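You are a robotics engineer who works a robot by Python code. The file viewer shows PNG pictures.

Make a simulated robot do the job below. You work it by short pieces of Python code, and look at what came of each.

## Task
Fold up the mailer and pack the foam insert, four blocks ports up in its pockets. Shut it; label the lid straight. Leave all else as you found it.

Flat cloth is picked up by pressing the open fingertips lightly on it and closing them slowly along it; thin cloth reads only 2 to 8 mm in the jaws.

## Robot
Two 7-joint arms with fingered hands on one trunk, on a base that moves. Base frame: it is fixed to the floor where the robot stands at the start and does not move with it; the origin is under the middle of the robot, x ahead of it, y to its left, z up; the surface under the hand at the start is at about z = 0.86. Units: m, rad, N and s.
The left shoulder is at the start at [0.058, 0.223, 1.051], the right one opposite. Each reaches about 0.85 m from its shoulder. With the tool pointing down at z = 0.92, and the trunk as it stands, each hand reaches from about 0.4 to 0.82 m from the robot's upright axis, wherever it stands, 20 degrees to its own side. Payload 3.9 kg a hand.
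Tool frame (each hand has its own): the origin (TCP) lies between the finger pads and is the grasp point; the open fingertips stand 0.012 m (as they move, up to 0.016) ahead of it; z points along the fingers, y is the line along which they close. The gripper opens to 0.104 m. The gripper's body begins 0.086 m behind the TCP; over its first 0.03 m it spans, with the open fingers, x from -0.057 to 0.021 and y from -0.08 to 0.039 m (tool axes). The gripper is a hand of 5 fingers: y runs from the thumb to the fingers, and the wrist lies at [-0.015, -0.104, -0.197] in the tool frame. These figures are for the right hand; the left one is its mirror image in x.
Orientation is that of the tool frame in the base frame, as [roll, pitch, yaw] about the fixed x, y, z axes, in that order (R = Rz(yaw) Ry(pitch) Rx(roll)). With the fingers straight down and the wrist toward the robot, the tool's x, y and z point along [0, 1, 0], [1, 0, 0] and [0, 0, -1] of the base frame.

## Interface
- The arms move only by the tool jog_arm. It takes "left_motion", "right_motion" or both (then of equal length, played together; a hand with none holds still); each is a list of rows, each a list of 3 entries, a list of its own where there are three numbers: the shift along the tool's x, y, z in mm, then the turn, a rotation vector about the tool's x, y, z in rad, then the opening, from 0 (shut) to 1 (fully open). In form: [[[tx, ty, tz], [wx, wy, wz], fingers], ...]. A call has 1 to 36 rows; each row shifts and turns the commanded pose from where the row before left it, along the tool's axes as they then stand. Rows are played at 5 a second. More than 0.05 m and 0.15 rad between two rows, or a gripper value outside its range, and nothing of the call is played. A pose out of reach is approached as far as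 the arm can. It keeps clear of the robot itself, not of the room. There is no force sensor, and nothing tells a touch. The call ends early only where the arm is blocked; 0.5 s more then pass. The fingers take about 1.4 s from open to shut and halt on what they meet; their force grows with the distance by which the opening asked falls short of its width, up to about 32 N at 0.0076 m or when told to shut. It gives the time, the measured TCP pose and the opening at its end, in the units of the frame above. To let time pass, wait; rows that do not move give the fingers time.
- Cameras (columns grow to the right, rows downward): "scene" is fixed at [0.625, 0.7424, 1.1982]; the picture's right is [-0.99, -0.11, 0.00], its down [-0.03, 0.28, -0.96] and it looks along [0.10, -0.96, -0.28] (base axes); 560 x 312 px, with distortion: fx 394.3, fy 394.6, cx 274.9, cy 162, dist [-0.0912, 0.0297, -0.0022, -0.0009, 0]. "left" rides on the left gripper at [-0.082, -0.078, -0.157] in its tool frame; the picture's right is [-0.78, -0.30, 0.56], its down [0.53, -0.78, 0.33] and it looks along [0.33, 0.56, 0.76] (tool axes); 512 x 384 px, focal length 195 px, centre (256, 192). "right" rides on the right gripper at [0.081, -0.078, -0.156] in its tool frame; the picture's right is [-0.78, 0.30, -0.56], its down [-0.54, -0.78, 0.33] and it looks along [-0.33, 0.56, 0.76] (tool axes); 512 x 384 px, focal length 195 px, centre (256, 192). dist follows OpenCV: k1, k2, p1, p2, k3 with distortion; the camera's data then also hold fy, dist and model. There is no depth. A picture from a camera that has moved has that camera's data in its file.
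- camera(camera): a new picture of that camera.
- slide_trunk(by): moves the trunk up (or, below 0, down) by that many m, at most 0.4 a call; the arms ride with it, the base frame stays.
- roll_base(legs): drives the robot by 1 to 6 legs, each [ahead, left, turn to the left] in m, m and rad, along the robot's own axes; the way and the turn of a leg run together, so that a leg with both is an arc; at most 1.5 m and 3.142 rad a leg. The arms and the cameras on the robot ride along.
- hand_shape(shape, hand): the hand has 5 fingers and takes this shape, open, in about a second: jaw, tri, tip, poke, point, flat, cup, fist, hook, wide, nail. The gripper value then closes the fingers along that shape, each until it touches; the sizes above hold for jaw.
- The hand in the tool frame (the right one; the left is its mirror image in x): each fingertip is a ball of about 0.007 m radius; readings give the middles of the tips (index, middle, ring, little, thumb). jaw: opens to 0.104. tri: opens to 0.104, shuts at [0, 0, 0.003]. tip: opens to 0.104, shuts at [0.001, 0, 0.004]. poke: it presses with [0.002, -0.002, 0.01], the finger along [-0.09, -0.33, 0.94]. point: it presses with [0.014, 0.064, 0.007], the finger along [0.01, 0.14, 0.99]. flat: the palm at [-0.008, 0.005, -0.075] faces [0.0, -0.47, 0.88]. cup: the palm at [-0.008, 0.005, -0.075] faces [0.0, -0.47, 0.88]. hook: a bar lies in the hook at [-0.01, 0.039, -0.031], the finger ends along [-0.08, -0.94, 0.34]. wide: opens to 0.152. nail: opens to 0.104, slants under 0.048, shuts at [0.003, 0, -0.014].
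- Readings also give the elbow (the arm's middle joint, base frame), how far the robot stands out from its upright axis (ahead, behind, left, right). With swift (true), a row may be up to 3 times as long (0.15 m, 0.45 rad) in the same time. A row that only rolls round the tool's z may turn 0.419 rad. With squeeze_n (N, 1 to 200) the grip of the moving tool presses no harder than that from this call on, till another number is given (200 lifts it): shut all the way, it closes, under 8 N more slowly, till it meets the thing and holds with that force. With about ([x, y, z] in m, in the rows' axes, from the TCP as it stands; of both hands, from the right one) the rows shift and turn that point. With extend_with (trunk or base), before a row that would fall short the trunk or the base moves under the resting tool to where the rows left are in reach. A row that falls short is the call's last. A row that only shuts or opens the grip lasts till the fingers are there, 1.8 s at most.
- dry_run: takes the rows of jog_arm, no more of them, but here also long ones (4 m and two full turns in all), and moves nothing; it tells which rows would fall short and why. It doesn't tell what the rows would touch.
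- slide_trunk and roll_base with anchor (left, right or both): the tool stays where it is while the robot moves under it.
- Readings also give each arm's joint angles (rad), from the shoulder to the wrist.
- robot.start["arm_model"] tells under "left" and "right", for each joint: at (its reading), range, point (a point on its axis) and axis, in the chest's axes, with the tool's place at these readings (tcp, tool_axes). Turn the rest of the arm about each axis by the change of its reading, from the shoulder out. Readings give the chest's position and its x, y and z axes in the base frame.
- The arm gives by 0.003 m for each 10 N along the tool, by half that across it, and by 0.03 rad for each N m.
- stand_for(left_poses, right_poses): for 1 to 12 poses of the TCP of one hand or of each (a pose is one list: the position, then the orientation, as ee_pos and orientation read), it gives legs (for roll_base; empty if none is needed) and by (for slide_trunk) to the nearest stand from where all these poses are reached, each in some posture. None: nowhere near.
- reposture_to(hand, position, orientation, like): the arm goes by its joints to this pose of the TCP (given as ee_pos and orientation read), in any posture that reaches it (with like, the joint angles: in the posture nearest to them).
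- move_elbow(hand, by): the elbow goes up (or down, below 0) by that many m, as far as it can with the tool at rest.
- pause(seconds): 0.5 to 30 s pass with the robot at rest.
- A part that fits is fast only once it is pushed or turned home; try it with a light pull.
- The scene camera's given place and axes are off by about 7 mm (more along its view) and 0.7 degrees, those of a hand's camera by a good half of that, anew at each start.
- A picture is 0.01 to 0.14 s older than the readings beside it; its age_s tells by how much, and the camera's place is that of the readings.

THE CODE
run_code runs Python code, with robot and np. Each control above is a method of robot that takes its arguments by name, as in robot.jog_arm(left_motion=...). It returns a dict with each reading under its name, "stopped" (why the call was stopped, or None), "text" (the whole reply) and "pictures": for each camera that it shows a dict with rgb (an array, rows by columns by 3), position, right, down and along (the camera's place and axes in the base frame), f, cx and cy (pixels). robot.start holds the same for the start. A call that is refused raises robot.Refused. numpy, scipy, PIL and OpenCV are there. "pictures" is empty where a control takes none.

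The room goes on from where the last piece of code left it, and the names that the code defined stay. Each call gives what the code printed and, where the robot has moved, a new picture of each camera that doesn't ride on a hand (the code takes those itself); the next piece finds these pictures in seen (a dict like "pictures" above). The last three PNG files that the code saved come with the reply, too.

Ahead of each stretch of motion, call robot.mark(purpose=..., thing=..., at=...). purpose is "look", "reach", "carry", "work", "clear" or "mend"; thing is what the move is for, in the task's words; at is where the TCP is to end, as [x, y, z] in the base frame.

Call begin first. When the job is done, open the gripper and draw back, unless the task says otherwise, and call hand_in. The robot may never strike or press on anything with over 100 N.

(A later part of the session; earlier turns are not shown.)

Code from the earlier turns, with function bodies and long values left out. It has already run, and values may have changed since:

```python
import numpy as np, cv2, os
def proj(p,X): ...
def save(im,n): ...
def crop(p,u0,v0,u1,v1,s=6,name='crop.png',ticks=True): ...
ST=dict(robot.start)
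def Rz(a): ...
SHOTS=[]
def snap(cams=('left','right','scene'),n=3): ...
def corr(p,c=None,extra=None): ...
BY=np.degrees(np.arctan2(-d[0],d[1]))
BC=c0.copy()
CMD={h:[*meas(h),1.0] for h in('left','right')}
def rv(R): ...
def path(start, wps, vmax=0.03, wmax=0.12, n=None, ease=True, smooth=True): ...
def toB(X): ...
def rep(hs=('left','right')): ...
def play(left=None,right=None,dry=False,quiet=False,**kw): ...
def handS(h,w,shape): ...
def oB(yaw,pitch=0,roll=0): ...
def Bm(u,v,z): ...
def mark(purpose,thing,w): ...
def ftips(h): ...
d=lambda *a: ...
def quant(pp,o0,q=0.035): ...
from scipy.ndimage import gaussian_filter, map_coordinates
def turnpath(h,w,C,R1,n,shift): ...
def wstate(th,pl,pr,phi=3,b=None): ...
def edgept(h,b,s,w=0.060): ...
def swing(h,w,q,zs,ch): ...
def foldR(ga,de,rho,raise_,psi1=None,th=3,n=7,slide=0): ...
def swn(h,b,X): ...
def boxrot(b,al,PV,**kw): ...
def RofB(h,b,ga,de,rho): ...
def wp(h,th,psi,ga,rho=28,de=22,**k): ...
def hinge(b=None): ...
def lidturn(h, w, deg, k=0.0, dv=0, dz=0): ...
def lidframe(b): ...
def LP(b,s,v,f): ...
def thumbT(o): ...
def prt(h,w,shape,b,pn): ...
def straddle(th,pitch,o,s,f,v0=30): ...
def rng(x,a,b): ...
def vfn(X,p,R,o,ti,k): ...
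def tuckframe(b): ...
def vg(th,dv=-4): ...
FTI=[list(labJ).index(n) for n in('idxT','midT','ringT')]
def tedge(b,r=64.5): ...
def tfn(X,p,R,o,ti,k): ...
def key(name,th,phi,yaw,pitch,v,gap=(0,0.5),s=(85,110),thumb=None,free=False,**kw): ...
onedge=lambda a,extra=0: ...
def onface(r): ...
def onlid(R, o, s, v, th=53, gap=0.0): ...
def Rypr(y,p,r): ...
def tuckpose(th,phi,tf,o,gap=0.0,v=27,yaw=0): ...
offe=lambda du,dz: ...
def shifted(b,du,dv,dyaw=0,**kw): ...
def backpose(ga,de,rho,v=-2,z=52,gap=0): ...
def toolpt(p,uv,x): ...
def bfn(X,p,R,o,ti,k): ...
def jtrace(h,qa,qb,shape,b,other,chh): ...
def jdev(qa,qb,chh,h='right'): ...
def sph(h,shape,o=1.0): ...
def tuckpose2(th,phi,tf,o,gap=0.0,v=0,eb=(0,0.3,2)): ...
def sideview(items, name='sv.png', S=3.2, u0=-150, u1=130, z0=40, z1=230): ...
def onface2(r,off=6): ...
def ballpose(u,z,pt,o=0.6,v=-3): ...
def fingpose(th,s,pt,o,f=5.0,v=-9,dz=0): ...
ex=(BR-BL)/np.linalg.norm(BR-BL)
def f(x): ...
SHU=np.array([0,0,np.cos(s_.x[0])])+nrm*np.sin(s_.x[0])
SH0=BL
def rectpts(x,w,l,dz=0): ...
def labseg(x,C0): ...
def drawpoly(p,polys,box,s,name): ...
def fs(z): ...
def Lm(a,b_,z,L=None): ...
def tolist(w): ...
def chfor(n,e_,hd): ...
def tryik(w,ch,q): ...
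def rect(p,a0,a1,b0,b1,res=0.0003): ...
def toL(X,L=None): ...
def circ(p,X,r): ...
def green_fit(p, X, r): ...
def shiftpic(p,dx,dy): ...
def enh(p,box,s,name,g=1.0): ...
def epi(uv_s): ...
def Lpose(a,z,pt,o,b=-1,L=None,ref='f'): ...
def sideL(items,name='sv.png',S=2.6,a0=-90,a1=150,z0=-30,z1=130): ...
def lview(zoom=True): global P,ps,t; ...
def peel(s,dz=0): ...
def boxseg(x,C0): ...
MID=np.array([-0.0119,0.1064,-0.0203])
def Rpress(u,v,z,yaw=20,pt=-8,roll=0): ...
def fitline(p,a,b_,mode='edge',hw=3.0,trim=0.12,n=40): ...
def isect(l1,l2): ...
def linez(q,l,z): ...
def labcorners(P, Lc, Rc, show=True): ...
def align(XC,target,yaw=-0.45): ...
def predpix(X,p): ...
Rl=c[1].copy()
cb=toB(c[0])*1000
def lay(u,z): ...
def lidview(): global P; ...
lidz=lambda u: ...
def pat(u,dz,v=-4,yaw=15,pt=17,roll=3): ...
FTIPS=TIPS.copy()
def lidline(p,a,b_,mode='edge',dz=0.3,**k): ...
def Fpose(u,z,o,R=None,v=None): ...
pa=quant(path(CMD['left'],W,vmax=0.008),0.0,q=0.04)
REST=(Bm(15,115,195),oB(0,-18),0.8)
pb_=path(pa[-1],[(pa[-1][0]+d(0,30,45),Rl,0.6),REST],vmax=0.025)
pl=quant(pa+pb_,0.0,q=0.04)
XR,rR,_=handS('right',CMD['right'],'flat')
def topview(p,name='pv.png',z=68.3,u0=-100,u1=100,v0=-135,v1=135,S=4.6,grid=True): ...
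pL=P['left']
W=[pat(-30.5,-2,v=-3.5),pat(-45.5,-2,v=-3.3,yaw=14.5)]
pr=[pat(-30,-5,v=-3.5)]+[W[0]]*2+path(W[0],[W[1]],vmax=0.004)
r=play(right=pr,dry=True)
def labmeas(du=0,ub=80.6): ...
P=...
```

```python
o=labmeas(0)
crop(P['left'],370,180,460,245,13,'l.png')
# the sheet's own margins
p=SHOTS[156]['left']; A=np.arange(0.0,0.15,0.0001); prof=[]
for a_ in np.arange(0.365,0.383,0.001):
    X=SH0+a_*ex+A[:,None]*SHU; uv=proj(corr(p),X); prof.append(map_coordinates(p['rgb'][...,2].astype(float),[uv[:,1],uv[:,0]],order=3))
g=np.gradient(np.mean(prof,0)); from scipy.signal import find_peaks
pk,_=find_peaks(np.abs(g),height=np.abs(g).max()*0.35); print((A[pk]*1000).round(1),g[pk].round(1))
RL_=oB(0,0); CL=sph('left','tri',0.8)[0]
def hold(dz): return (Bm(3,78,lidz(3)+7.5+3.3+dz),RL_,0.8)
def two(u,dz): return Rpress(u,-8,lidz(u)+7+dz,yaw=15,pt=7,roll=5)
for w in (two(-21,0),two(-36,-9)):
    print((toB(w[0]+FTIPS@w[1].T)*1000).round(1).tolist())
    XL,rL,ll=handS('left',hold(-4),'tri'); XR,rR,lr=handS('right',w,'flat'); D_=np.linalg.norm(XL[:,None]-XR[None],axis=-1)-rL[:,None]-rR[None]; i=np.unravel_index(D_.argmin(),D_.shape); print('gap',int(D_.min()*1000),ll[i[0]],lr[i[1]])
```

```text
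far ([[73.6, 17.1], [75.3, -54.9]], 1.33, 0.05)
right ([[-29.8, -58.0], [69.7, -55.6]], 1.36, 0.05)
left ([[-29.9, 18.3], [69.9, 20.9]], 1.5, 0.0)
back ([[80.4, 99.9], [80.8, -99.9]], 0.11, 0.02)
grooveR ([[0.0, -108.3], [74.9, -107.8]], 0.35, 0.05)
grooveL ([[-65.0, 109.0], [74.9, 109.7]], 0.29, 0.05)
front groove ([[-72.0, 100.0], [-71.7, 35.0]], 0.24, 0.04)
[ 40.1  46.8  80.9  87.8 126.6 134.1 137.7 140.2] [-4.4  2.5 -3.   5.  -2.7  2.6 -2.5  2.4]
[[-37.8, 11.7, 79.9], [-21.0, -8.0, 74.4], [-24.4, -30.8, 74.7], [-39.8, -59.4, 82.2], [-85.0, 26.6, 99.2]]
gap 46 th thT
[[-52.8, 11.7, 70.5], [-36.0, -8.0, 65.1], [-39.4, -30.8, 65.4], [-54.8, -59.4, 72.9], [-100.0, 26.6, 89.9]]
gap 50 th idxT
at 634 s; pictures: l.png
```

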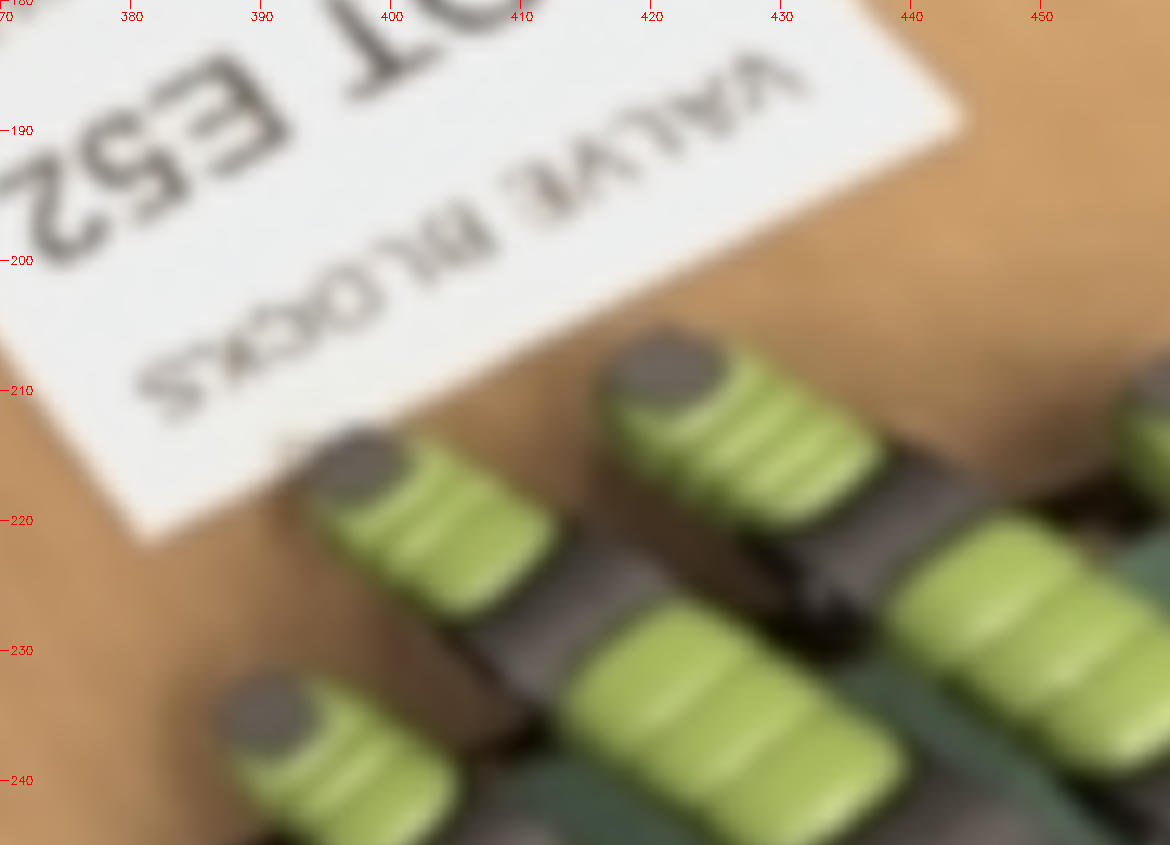

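```python
pr=path(CMD['right'],[two(-40,8),two(-24,8),two(-21,0),two(-21,-9)],vmax=0.007,wmax=0.06)
pl=path(CMD['left'],[hold(25),hold(-3.5)],vmax=0.018,wmax=0.08); n=max(len(pl),len(pr)); print(len(pl),len(pr))
pr=path(CMD['right'],[two(-40,8),two(-24,8),two(-21,0),two(-21,-9)],n=n); pl=path(CMD['left'],[hold(25),hold(-3.5)],vmax=0.018,wmax=0.08,n=n)
pr+=path(pr[-1],[two(-37,-9)],vmax=0.004)
gap=[]
for i,b_ in enumerate(pr):
    XL,rL,_=handS('left',pl[min(i,len(pl)-1)],'tri'); XR,rR,_=handS('right',b_,'flat'); gap.append(int(((np.linalg.norm(XL[:,None]-XR[None],axis=-1)-rL[:,None]-rR[None]).min()*1000)))
print(gap)
r=play(left=pl,right=pr,dry=True)
if 'every row' in r['text'] and min(gap)>25:
    mark('mend','label',pr[-1]); play(left=pl,right=pr); print((toB(ftips('right'))*1000).round(1).tolist(),(toB(ftips('left'))*1000).round(1).tolist())
    P=snap(n=6); topview(P['left']); crop(P['scene'],300,110,440,205,9,'s.png')
```

```text
10 12
[146, 131, 113, 97, 83, 72, 64, 54, 48, 46, 46, 45, 46, 48, 50, 50, 50, 50]
18 rows: ['every row is in reach']
left tcpB [ 4.7 77.4 80.2] err [ 1.7 -0.6  4.9] rot [-0.5 -0.9  0.2] open 0.0821 | idx [53.5 67.7 77.1] thumb [-44.6  76.9  76.2] | tool [-0.0099, 0.0487, 0.004] [-0.0003, -0.0494, 0.0031] elb [0.5953, 0.1149, 1.151]
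right tcpB [-139.9  -21.5   36.5] err [ 0.6 -1.   3.4] rot [-0.4 -1.2 -0.2] open 0.0 | idx [-53.9  10.2  75.8] thumb [-101.5   25.2   94.2] | tool [0.0119, 0.0958, -0.025] [0.0401, 0.0564, -0.0469] elb [0.0169, -0.4009, 0.9512]
[[-53.9, 10.2, 75.8], [-36.1, -8.7, 71.7], [-41.6, -32.5, 71.4], [-56.2, -60.9, 77.8], [-101.5, 25.2, 94.2]] [[53.5, 67.7, 77.1], [53.1, 86.2, 77.2], [-2.6, 102.9, 135.2], [-4.3, 113.8, 142.0], [-44.6, 76.9, 76.2]]
at 638 s; pictures: scene, pv.png, s.png
```

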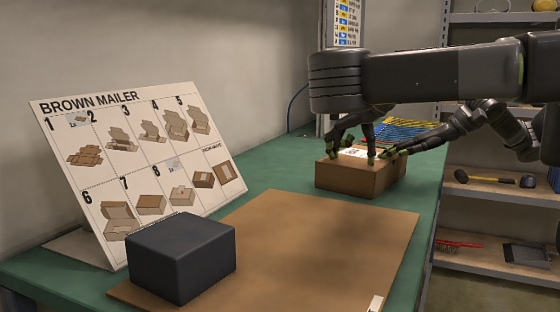

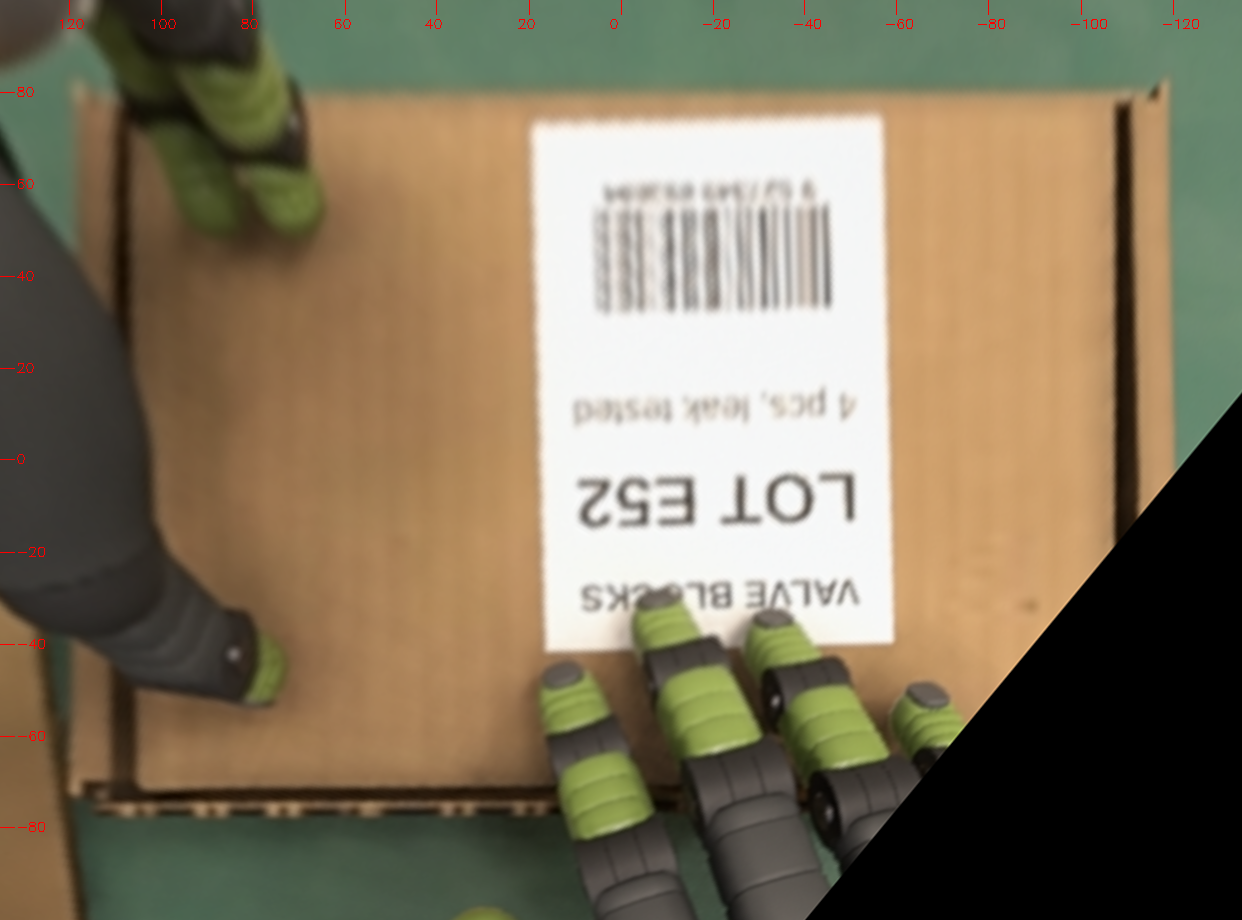

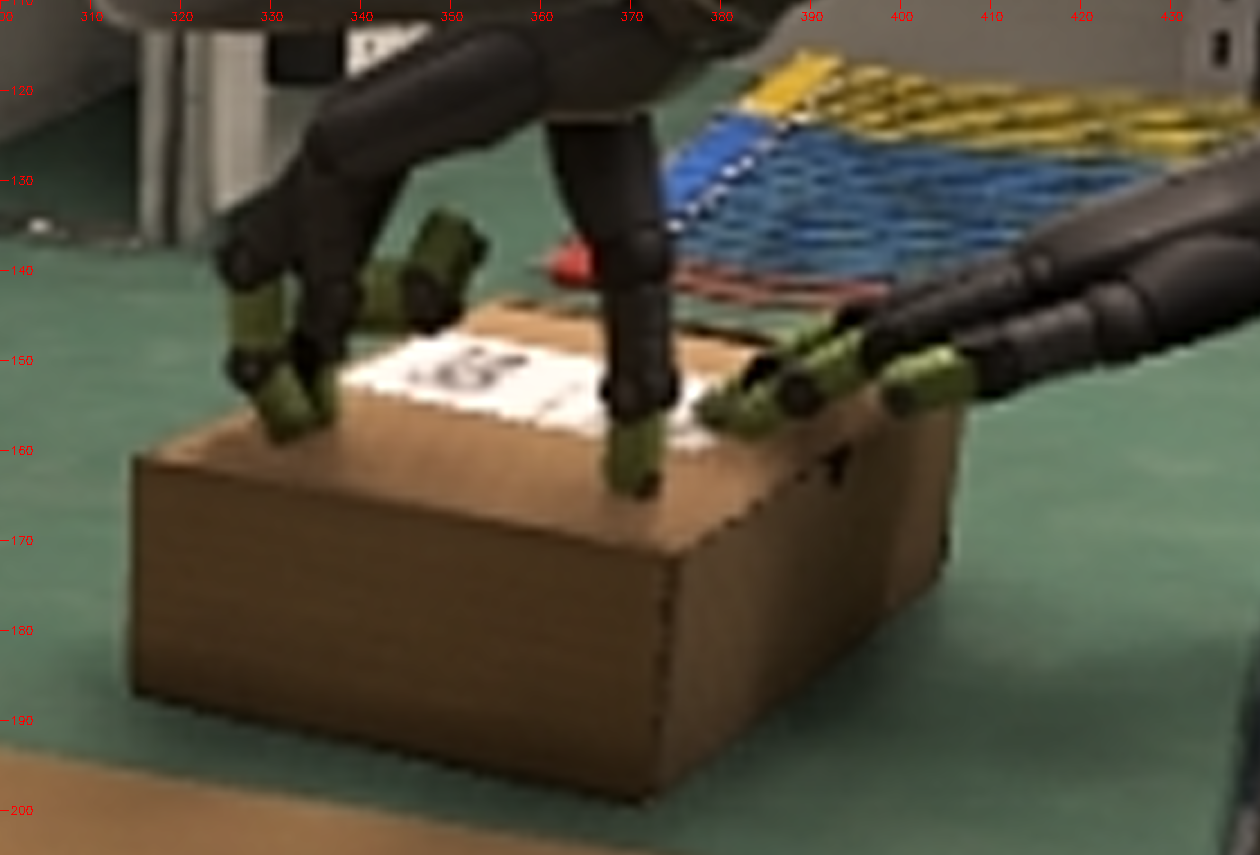

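```python
rep(['left'])
Wp=[two(-35,4),pat(-20,7,v=-4.5),pat(-16,1,v=-4.5),pat(-16,-10,v=-4.5)]
pr=path(CMD['right'],Wp,vmax=0.008,wmax=0.07); pr+=[pr[-1]]
wipe=path(pr[-1],[pat(88,-10,v=-2.5)],vmax=0.0075); pr+=wipe+[wipe[-1]]
XL,rL,ll=handS('left',CMD['left'],'tri'); gap=[]
for b_ in pr:
    XR,rR,lr=handS('right',b_,'flat'); D_=np.linalg.norm(XL[:,None]-XR[None],axis=-1)-rL[:,None]-rR[None]; i=np.unravel_index(D_.argmin(),D_.shape); gap.append((int(D_.min()*1000),ll[i[0]],lr[i[1]]))
print(len(pr),gap[::3],gap[-1])
XR,rR,lr=handS('right',pr[-1],'flat'); Xb=toB(XR)*1000; print([(l,int(x[0]),int(x[1]),int(x[2]-rr*1000)) for x,rr,l in zip(Xb,rR,lr) if x[2]-rr*1000<78 and l[:3] not in('idx','mid','rin','lit')])
r=play(right=pr,dry=True)
```

```text
left tcpB [ 4.7 77.4 80.2] err [ 1.7 -0.6  4.9] rot [-0.5 -0.9  0.2] open 0.0821 | idx [53.5 67.7 77.1] thumb [-44.6  76.9  76.2] | tool [-0.0099, 0.0487, 0.004] [-0.0003, -0.0494, 0.0031] elb [0.5953, 0.1149, 1.151]
30 [(50, 'th', 'idxT'), (48, 'th', 'idxT'), (42, 'th', 'thT'), (42, 'th', 'thT'), (39, 'th', 'thT'), (31, 'th', 'thT'), (30, 'th', 'thT'), (35, 'th', 'th'), (38, 'idxT', 'idxT'), (34, 'idxT', 'thT')] (33, 'idxT', 'thT')
[('thT', 21, 32, 72), ('th', 6, 27, 73), ('th', -7, 22, 74), ('th', -22, 17, 74), ('th', -37, 12, 75), ('thP', -37, 12, 75)]
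30 rows: ['every row is in reach']
at 638 s; pictures: scene
```

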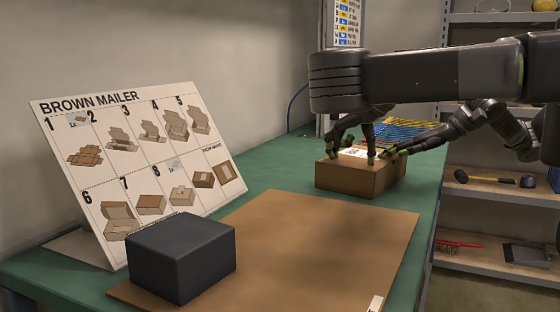

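```python
print(len(pr))
print(CMD)
print(pr[0], pr[-1])
r = play(right=pr, dry=True)
print(r if not isinstance(r, dict) else r.get('text'))
```

```text
30
{'left': [array([ 0.54122758, -0.21701327,  0.937766  ]), array([[ 0.50408301,  0.86365521,  0.        ],
       [ 0.86365521, -0.50408301,  0.        ],
       [ 0.        ,  0.        , -1.        ]]), 0.8], 'right': [array([ 0.36772098, -0.22974103,  0.89563358]), array([[ 0.26237416,  0.954705  ,  0.14035018],
       [ 0.9610222 , -0.27165981,  0.05135433],
       [ 0.08715574,  0.12140559, -0.98876921]]), 1.0]}
(array([ 0.36777801, -0.22980722,  0.89868347]), array([[ 0.26237416,  0.954705  ,  0.14035018],
       [ 0.9610222 , -0.27165981,  0.05135433],
       [ 0.08715574,  0.12140559, -0.98876921]]), 1.0) (array([ 0.48545313, -0.29013414,  0.8795067 ]), array([[ 0.26301544,  0.91851058,  0.29523074],
       [ 0.96337108, -0.26662939, -0.02872176],
       [ 0.05233596,  0.29197102, -0.95499417]]), 1.0)
30 rows: ['every row is in reach']
every row is in reach
right fingertips at the last pose, as now bent (base frame): [[0.567, -0.305, 0.933], [0.573, -0.33, 0.931], [0.557, -0.348, 0.93], [0.528, -0.364, 0.934], [0.533, -0.267, 0.944]]
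at 638 s; pictures: scene
```

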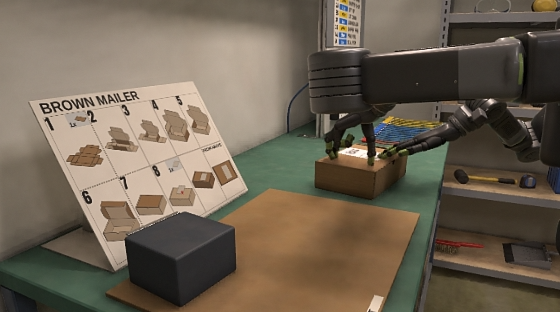

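```python
mark('work','label',pr[-1]); play(right=pr)
P=snap(n=6)
topview(P['left'])
try:
    labmeas(0)
except Exception as ex: print(ex)
crop(P['scene'],300,110,440,205,9,'s.png')
```

```text
right tcpB [-10.1 -13.6  22.1] err [-1.7 -0.3  5.1] rot [-0.6 -1.2  0.3] open 0.0 | idx [68.7 17.9 77.3] thumb [17.5 32.5 86.2] | tool [0.012, 0.0972, -0.0254] [0.0401, 0.0564, -0.0469] elb [0.058, -0.3954, 0.9607]
far ([[73.5, 16.9], [72.4, -54.6]], -0.91, 0.6)
right ([[-29.5, -58.9], [69.3, -55.4]], 2.02, 0.92)
left ([[-30.0, 17.0], [69.7, 19.3]], 1.32, 0.79)
back ([[79.7, 99.6], [80.2, -99.8]], 0.14, 0.35)
grooveR ([[0.1, -108.4], [75.6, -109.1]], -0.53, 0.05)
grooveL ([[-65.1, 107.5], [74.4, 108.5]], 0.39, 1.73)
front groove ([[-72.5, 99.8], [-71.9, 34.9]], 0.58, 0.05)
at 644 s; pictures: scene, pv.png, s.png
```

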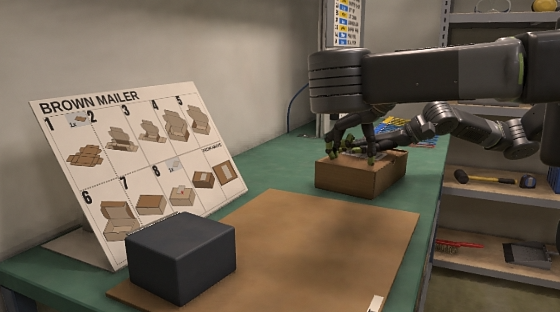

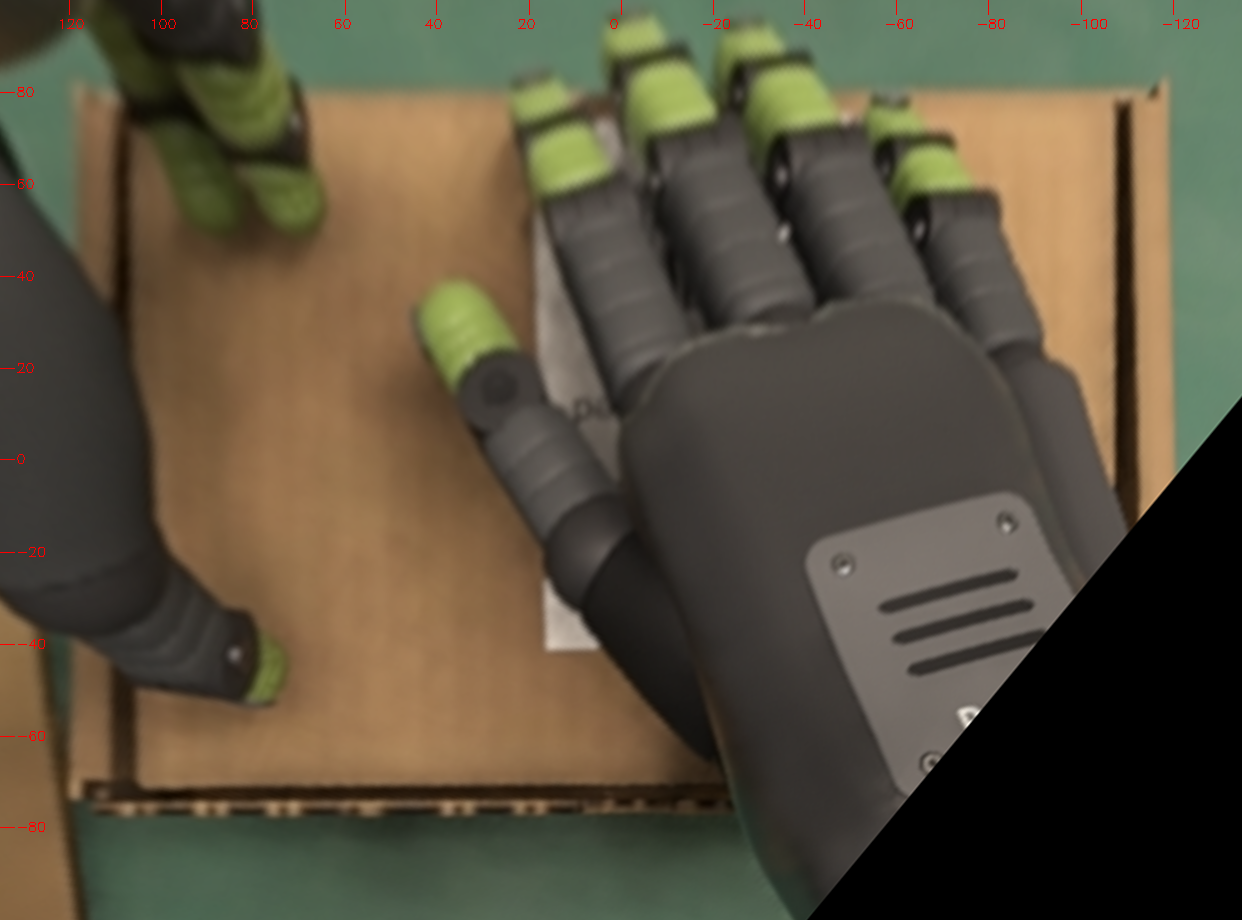

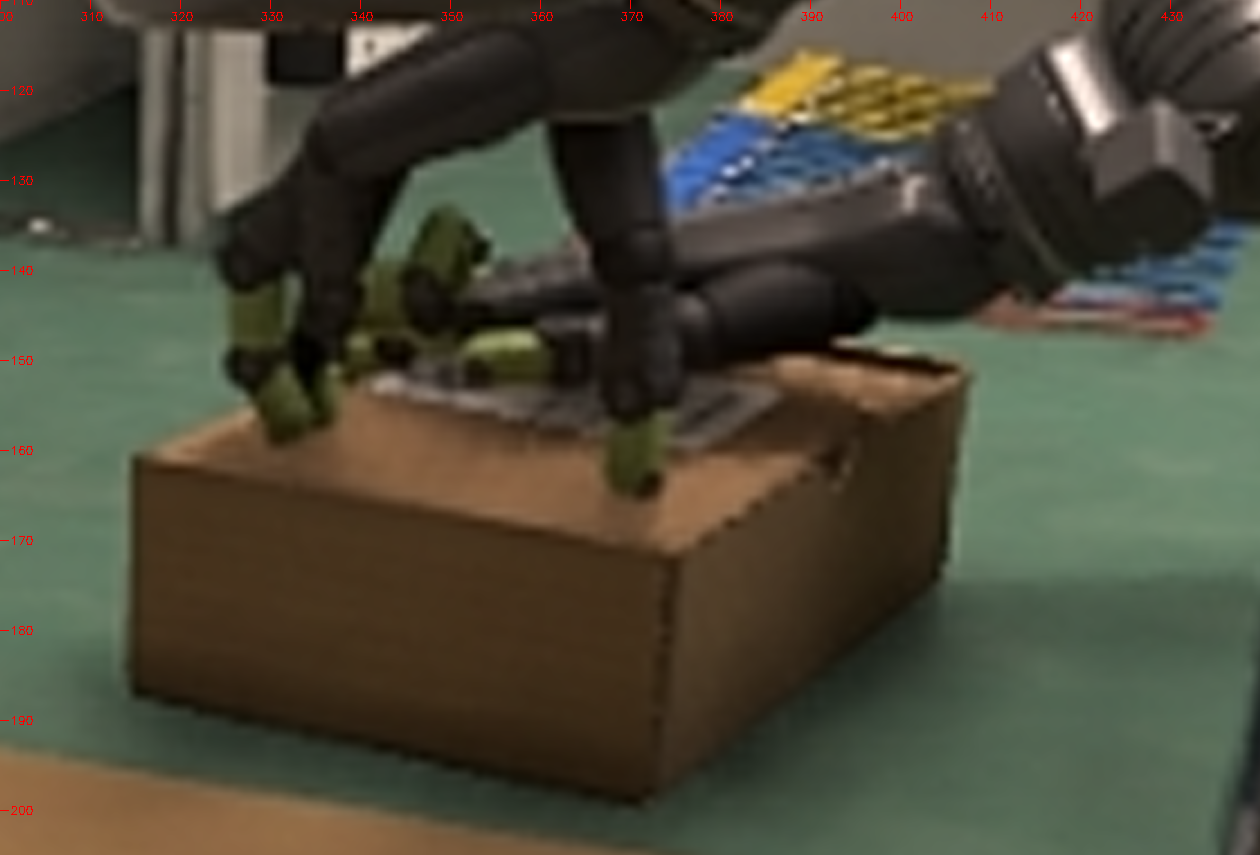

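```python
w1=pat(88,25,v=-2.5)
w2=Rpress(20,-70,150,yaw=22,pt=3)
w3=Rpress(-65,-125,165,yaw=30,pt=-8)
pc=path(CMD['right'],[w1,w2,w3],vmax=0.022,wmax=0.08)
r=play(right=pc,dry=True)
for w in pc[:8]: print(np.round(toB(w[0]),1))
print(REST, CMD['left'])
print(ST.keys())
```

```text
16 rows: ['every row is in reach']
[-0. -0.  0.]
[-0. -0.  0.]
[-0.  -0.   0.1]
[-0.  -0.   0.1]
[-0.  -0.   0.1]
[-0.  -0.   0.1]
[-0.  -0.1  0.1]
[-0.1 -0.1  0.1]
(array([ 0.57024252, -0.19110702,  1.0575    ]), array([[ 0.50408301,  0.82138491, -0.26688414],
       [ 0.86365521, -0.47941143,  0.15577022],
       [ 0.        , -0.30901699, -0.95105652]]), 0.8) [array([ 0.54122758, -0.21701327,  0.937766  ]), array([[ 0.50408301,  0.86365521,  0.        ],
       [ 0.86365521, -0.50408301,  0.        ],
       [ 0.        ,  0.        , -1.        ]]), 0.8]
dict_keys(['stopped', 'text', 'time', 'left_ee_pos', 'left_orientation', 'left_opening', 'left_shape', 'left_fingertips', 'left_joint angles', 'left_elbow', 'right_ee_pos', 'right_orientation', 'right_opening', 'right_shape', 'right_fingertips', 'right_joint angles', 'right_elbow', 'trunk travel left (down, up)', 'robot x, y, heading', 'stands out', 'chest position', 'chest axes', "left joints allow a turn about the tool's z of", "right joints allow a turn about the tool's z of", 'right hand out of reach, approached as far as the arm can'])
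at 644 s; pictures: scene
```

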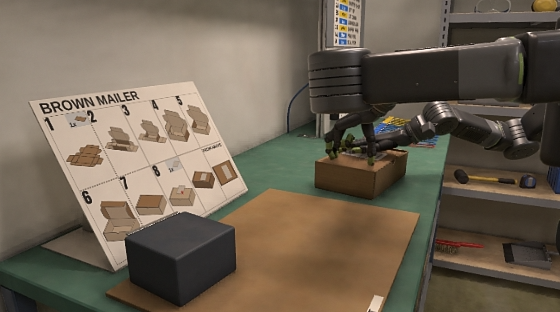

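```python
for w in pc[:8]: print(np.round(toB(w[0])*1000,1), np.round(toB(w[0]+w[1]@MID)*1000,1))
pc=path(CMD['right'],[w1,w2,w3],vmax=0.022,wmax=0.08)
z=[toB(w[0]+w[1]@MID)[2]*1000 for w in pc]
assert np.all(np.diff(z)>-0.5)
mark('clear','label',pc[-1]); play(right=pc)
P=snap(n=8)
topview(P['left'])
labmeas(0)
crop(P['scene'],300,110,440,205,9,'s.png')
from PIL import Image
Image.fromarray(np.hstack([P['left']['rgb'],P['right']['rgb']])).resize((1536,576),Image.LANCZOS).save('lr.png')
```

```text
[ -8.3 -13.3  21.3] [88.  -2.5 71.1]
[ -8.3 -13.3  34.1] [88.  -2.5 83.9]
[ -8.3 -13.3  52. ] [ 88.   -2.5 101.8]
[-11.5 -17.3  67. ] [ 86.2  -3.6 113.2]
[-20.  -28.   80.4] [ 78.9 -11.4 123. ]
[-32.5 -43.2  92.4] [ 67.5 -23.7 131.2]
[-47.3 -60.8 103.2] [ 53.5 -38.5 138.1]
[-63.  -78.6 112.9] [ 38.4 -53.7 143.9]
right tcpB [-166.  -170.2  159.7] err [-1.4 -1.5 -0. ] rot [-0.1  0.1  0.1] open 0.0 | idx [ -85.7 -109.8  171.2] thumb [-132.2 -104.2  198.2] | tool [0.012, 0.0972, -0.0254] [0.0401, 0.0564, -0.0469] elb [-0.0389, -0.4773, 1.0851]
far ([[71.2, 16.7], [73.1, -54.7]], 1.49, 0.01)
right ([[-29.6, -58.6], [69.6, -56.3]], 1.29, 0.05)
left ([[-30.0, 17.2], [69.7, 20.0]], 1.57, 0.05)
back ([[77.3, 98.9], [77.9, -99.3]], 0.19, 0.05)
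grooveR ([[-0.2, -108.0], [75.2, -108.6]], -0.46, 0.05)
grooveL ([[-65.1, 107.8], [74.4, 108.5]], 0.29, 1.62)
front groove ([[-74.3, 99.6], [-73.9, 35.2]], 0.36, 0.14)
at 649 s; pictures: scene, pv.png, s.png, lr.png
```

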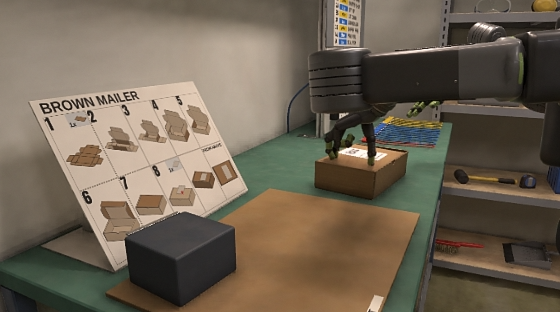

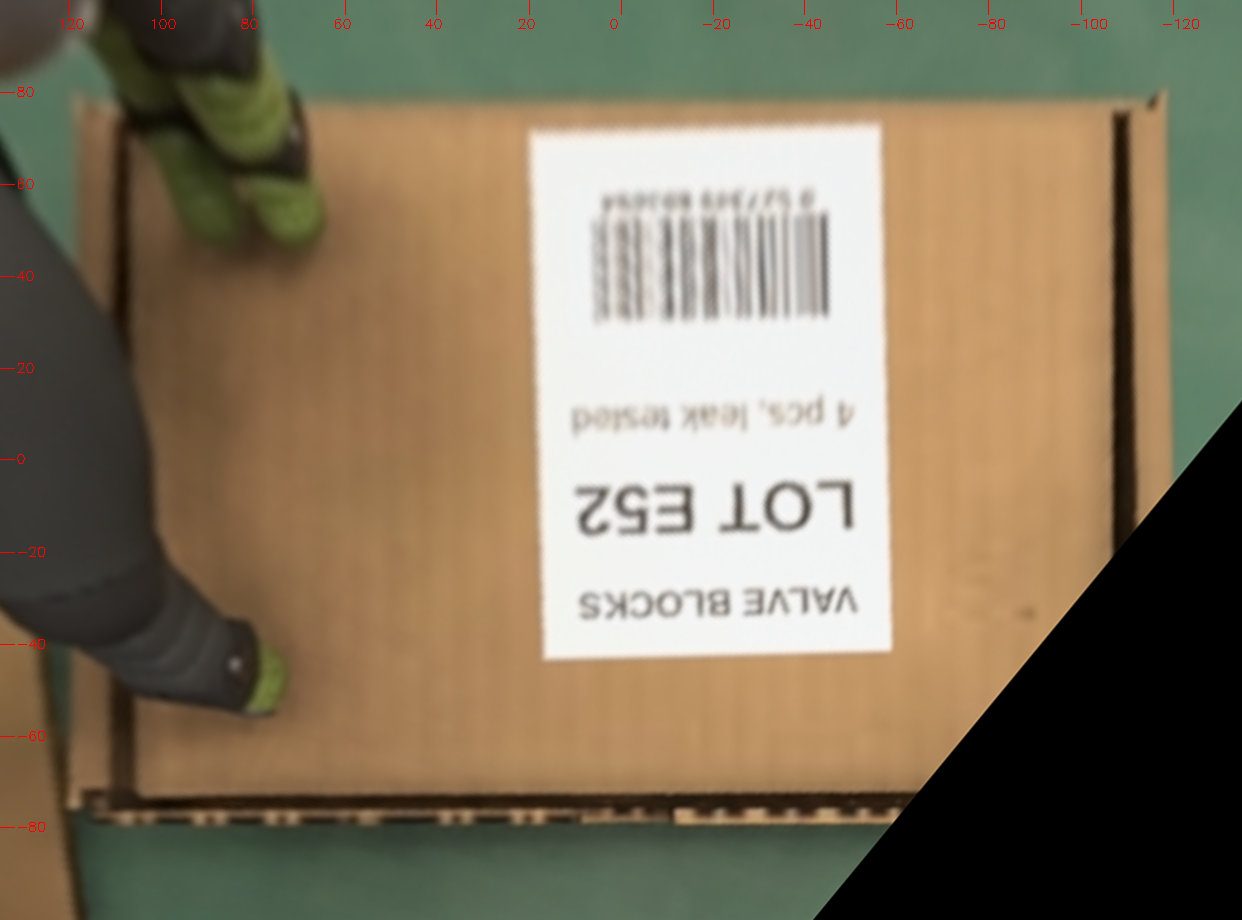

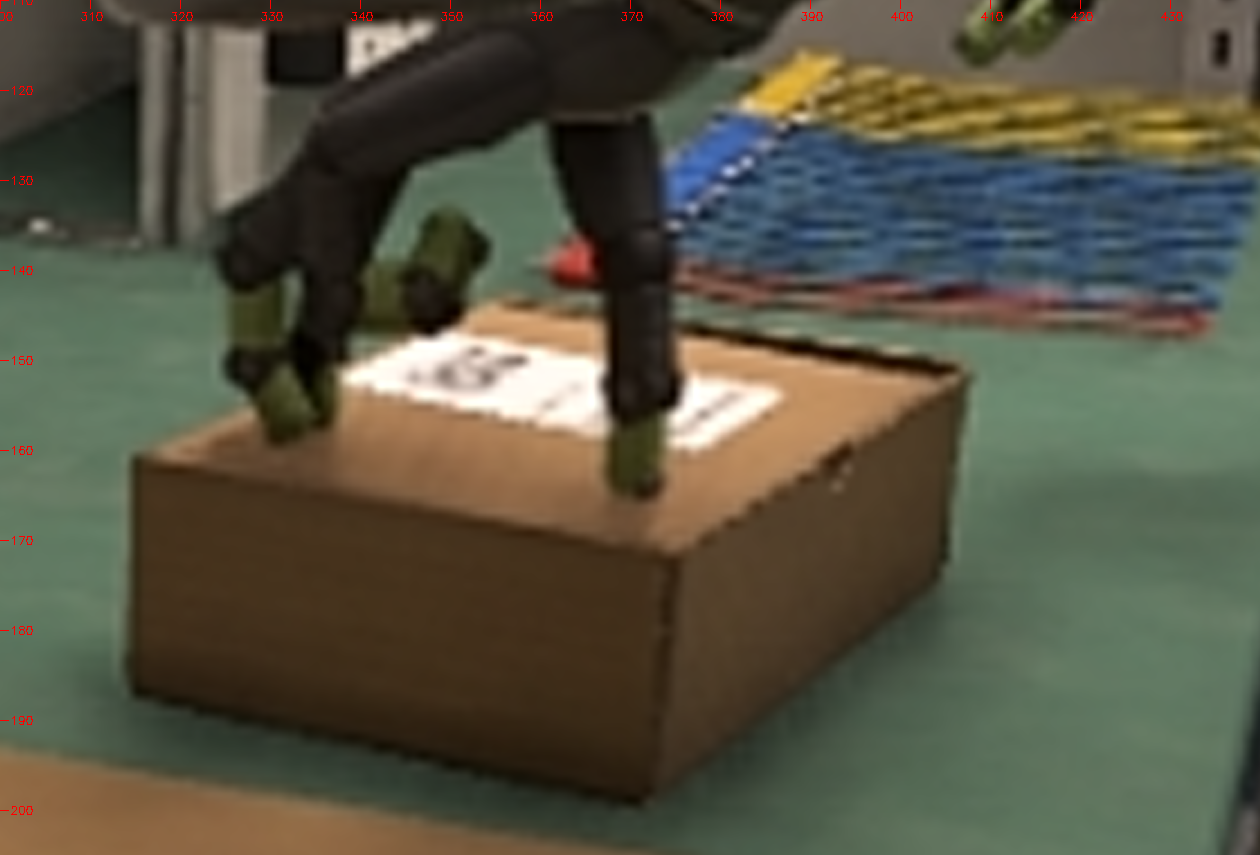

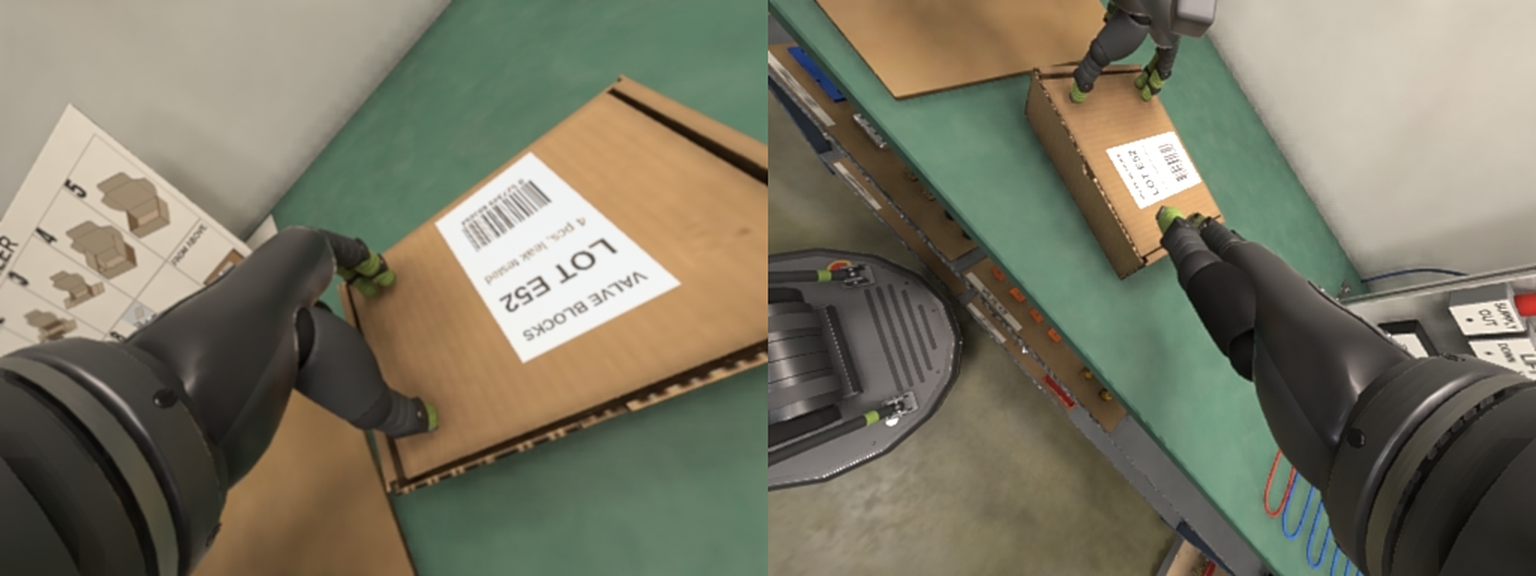

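```python
l1=hold(28)
l2=(Bm(-10,125,200),oB(0,-18),1.0)
pl=path(CMD['left'],[l1,l2],vmax=0.02,wmax=0.07)
r=play(left=pl,dry=True)
if 'every row is in reach' in r['text']:
    mark('clear','mailer',pl[-1]); play(left=pl)
    P=snap(n=8)
    topview(P['left'])
    labmeas(-2.5,ub=78)
    crop(P['scene'],300,110,440,205,9,'s.png')
    Image.fromarray(np.hstack([P['left']['rgb'],P['right']['rgb']])).resize((1536,576),Image.LANCZOS).save('lr.png')
```

```text
9 rows: ['every row is in reach']
left tcpB [ -9.1 125.5 201.6] err [0.9 0.5 1.6] rot [-0.4 -0.2  0. ] open 0.1016 | idx [ 44.  116.2 181.5] thumb [-67.2 126.1 218.7] | tool [-0.0092, 0.0567, 0.0031] [0.0006, -0.0605, 0.0013] elb [0.5996, 0.1515, 1.2074]
far ([[73.5, 17.0], [75.3, -55.2]], 1.42, 0.05)
right ([[-31.9, -59.6], [67.5, -57.4]], 1.29, 0.07)
left ([[-32.3, 17.1], [67.4, 19.5]], 1.38, 0.04)
back ([[80.2, 100.1], [80.7, -100.2]], 0.15, 0.03)
grooveR ([[0.6, -110.1], [75.3, -109.6]], 0.37, 0.04)
grooveL ([[-64.9, 108.2], [74.8, 108.9]], 0.3, 0.01)
front groove ([[-73.0, 99.8], [-72.6, 34.7]], 0.29, 0.05)
at 651 s; pictures: scene, pv.png, s.png, lr.png
```

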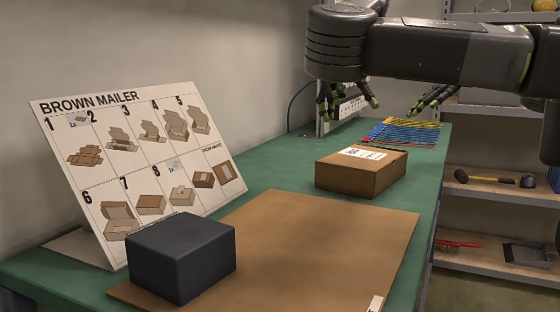

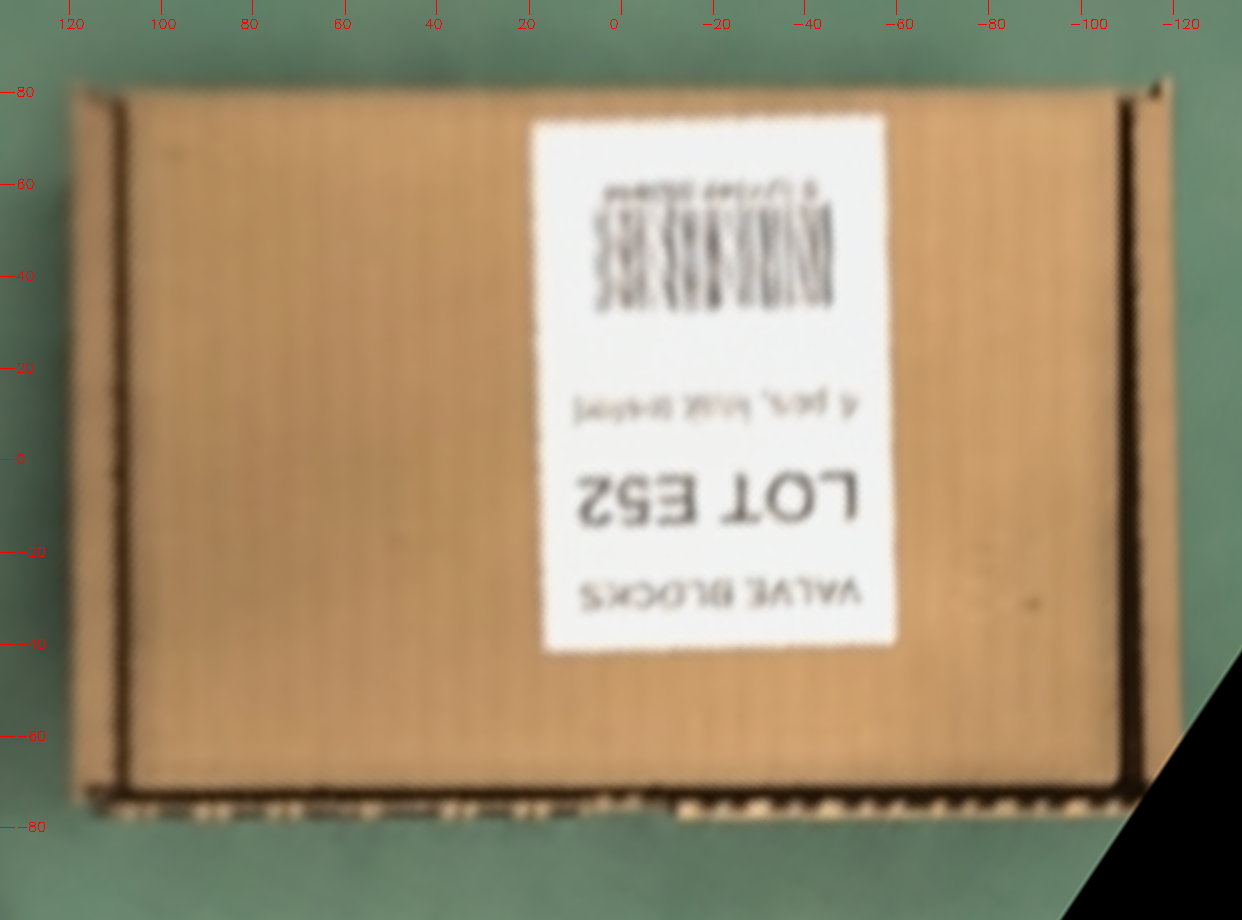

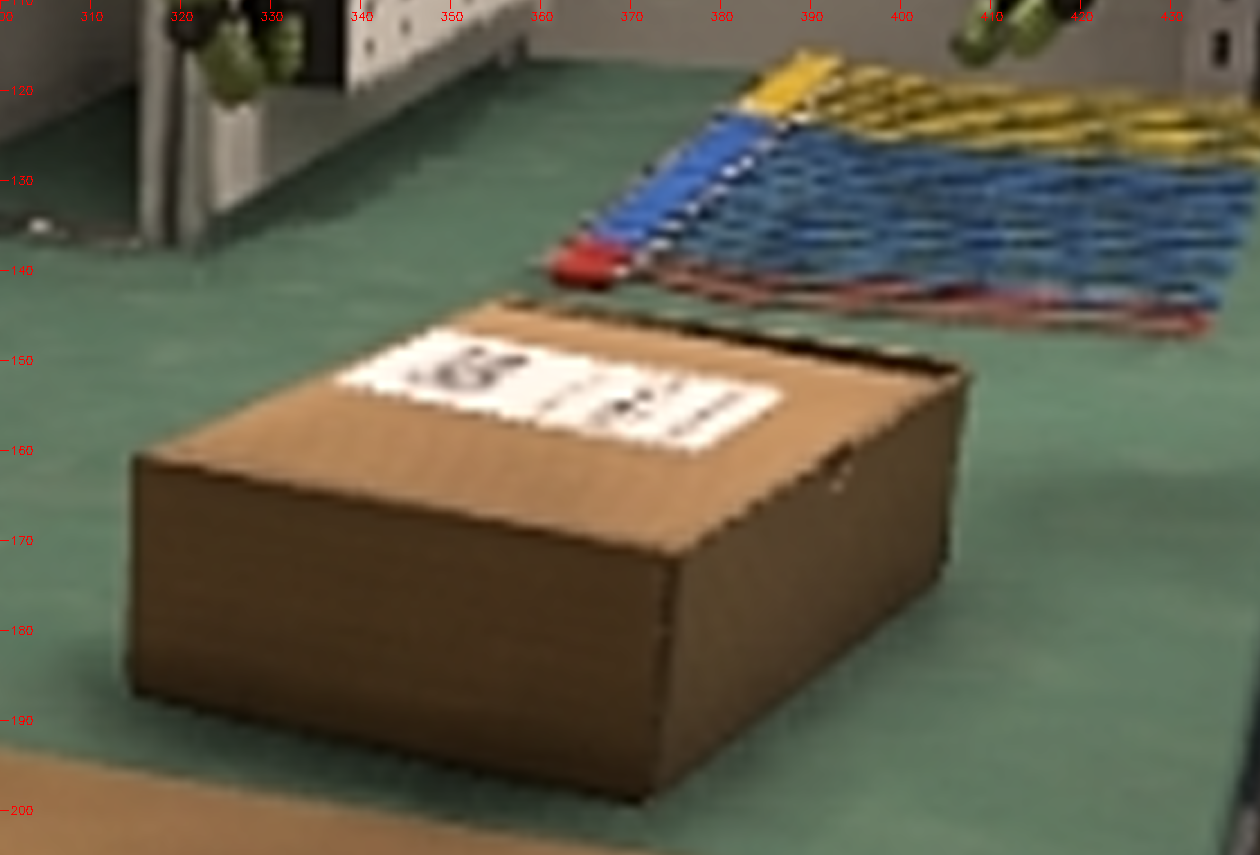

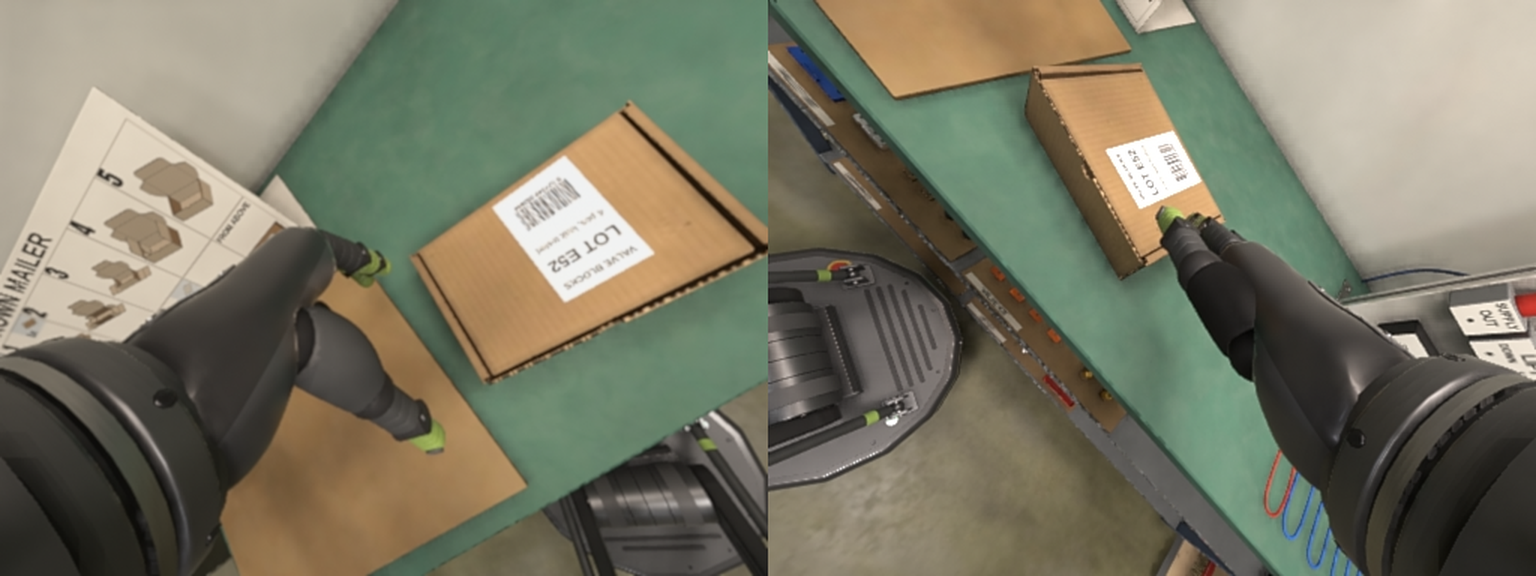

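```python
s0=robot.start['pictures']['scene']['rgb']
s1=snap(cams=('scene',),n=6)['scene']['rgb']
a=Image.fromarray(s0).resize((1120,624),Image.LANCZOS); b=Image.fromarray(s1).resize((1120,624),Image.LANCZOS)
c=Image.new('RGB',(1120,1248)); c.paste(a,(0,0)); c.paste(b,(0,624)); c.save('cmp.png')
crop(P['scene'],170,150,260,210,14,'sheet.png')
print(ST['right_opening'],ST['left_opening'],ST['right_shape'])
```

```text
0.0 0.1016 flat
at 651 s; pictures: cmp.png, sheet.png
```

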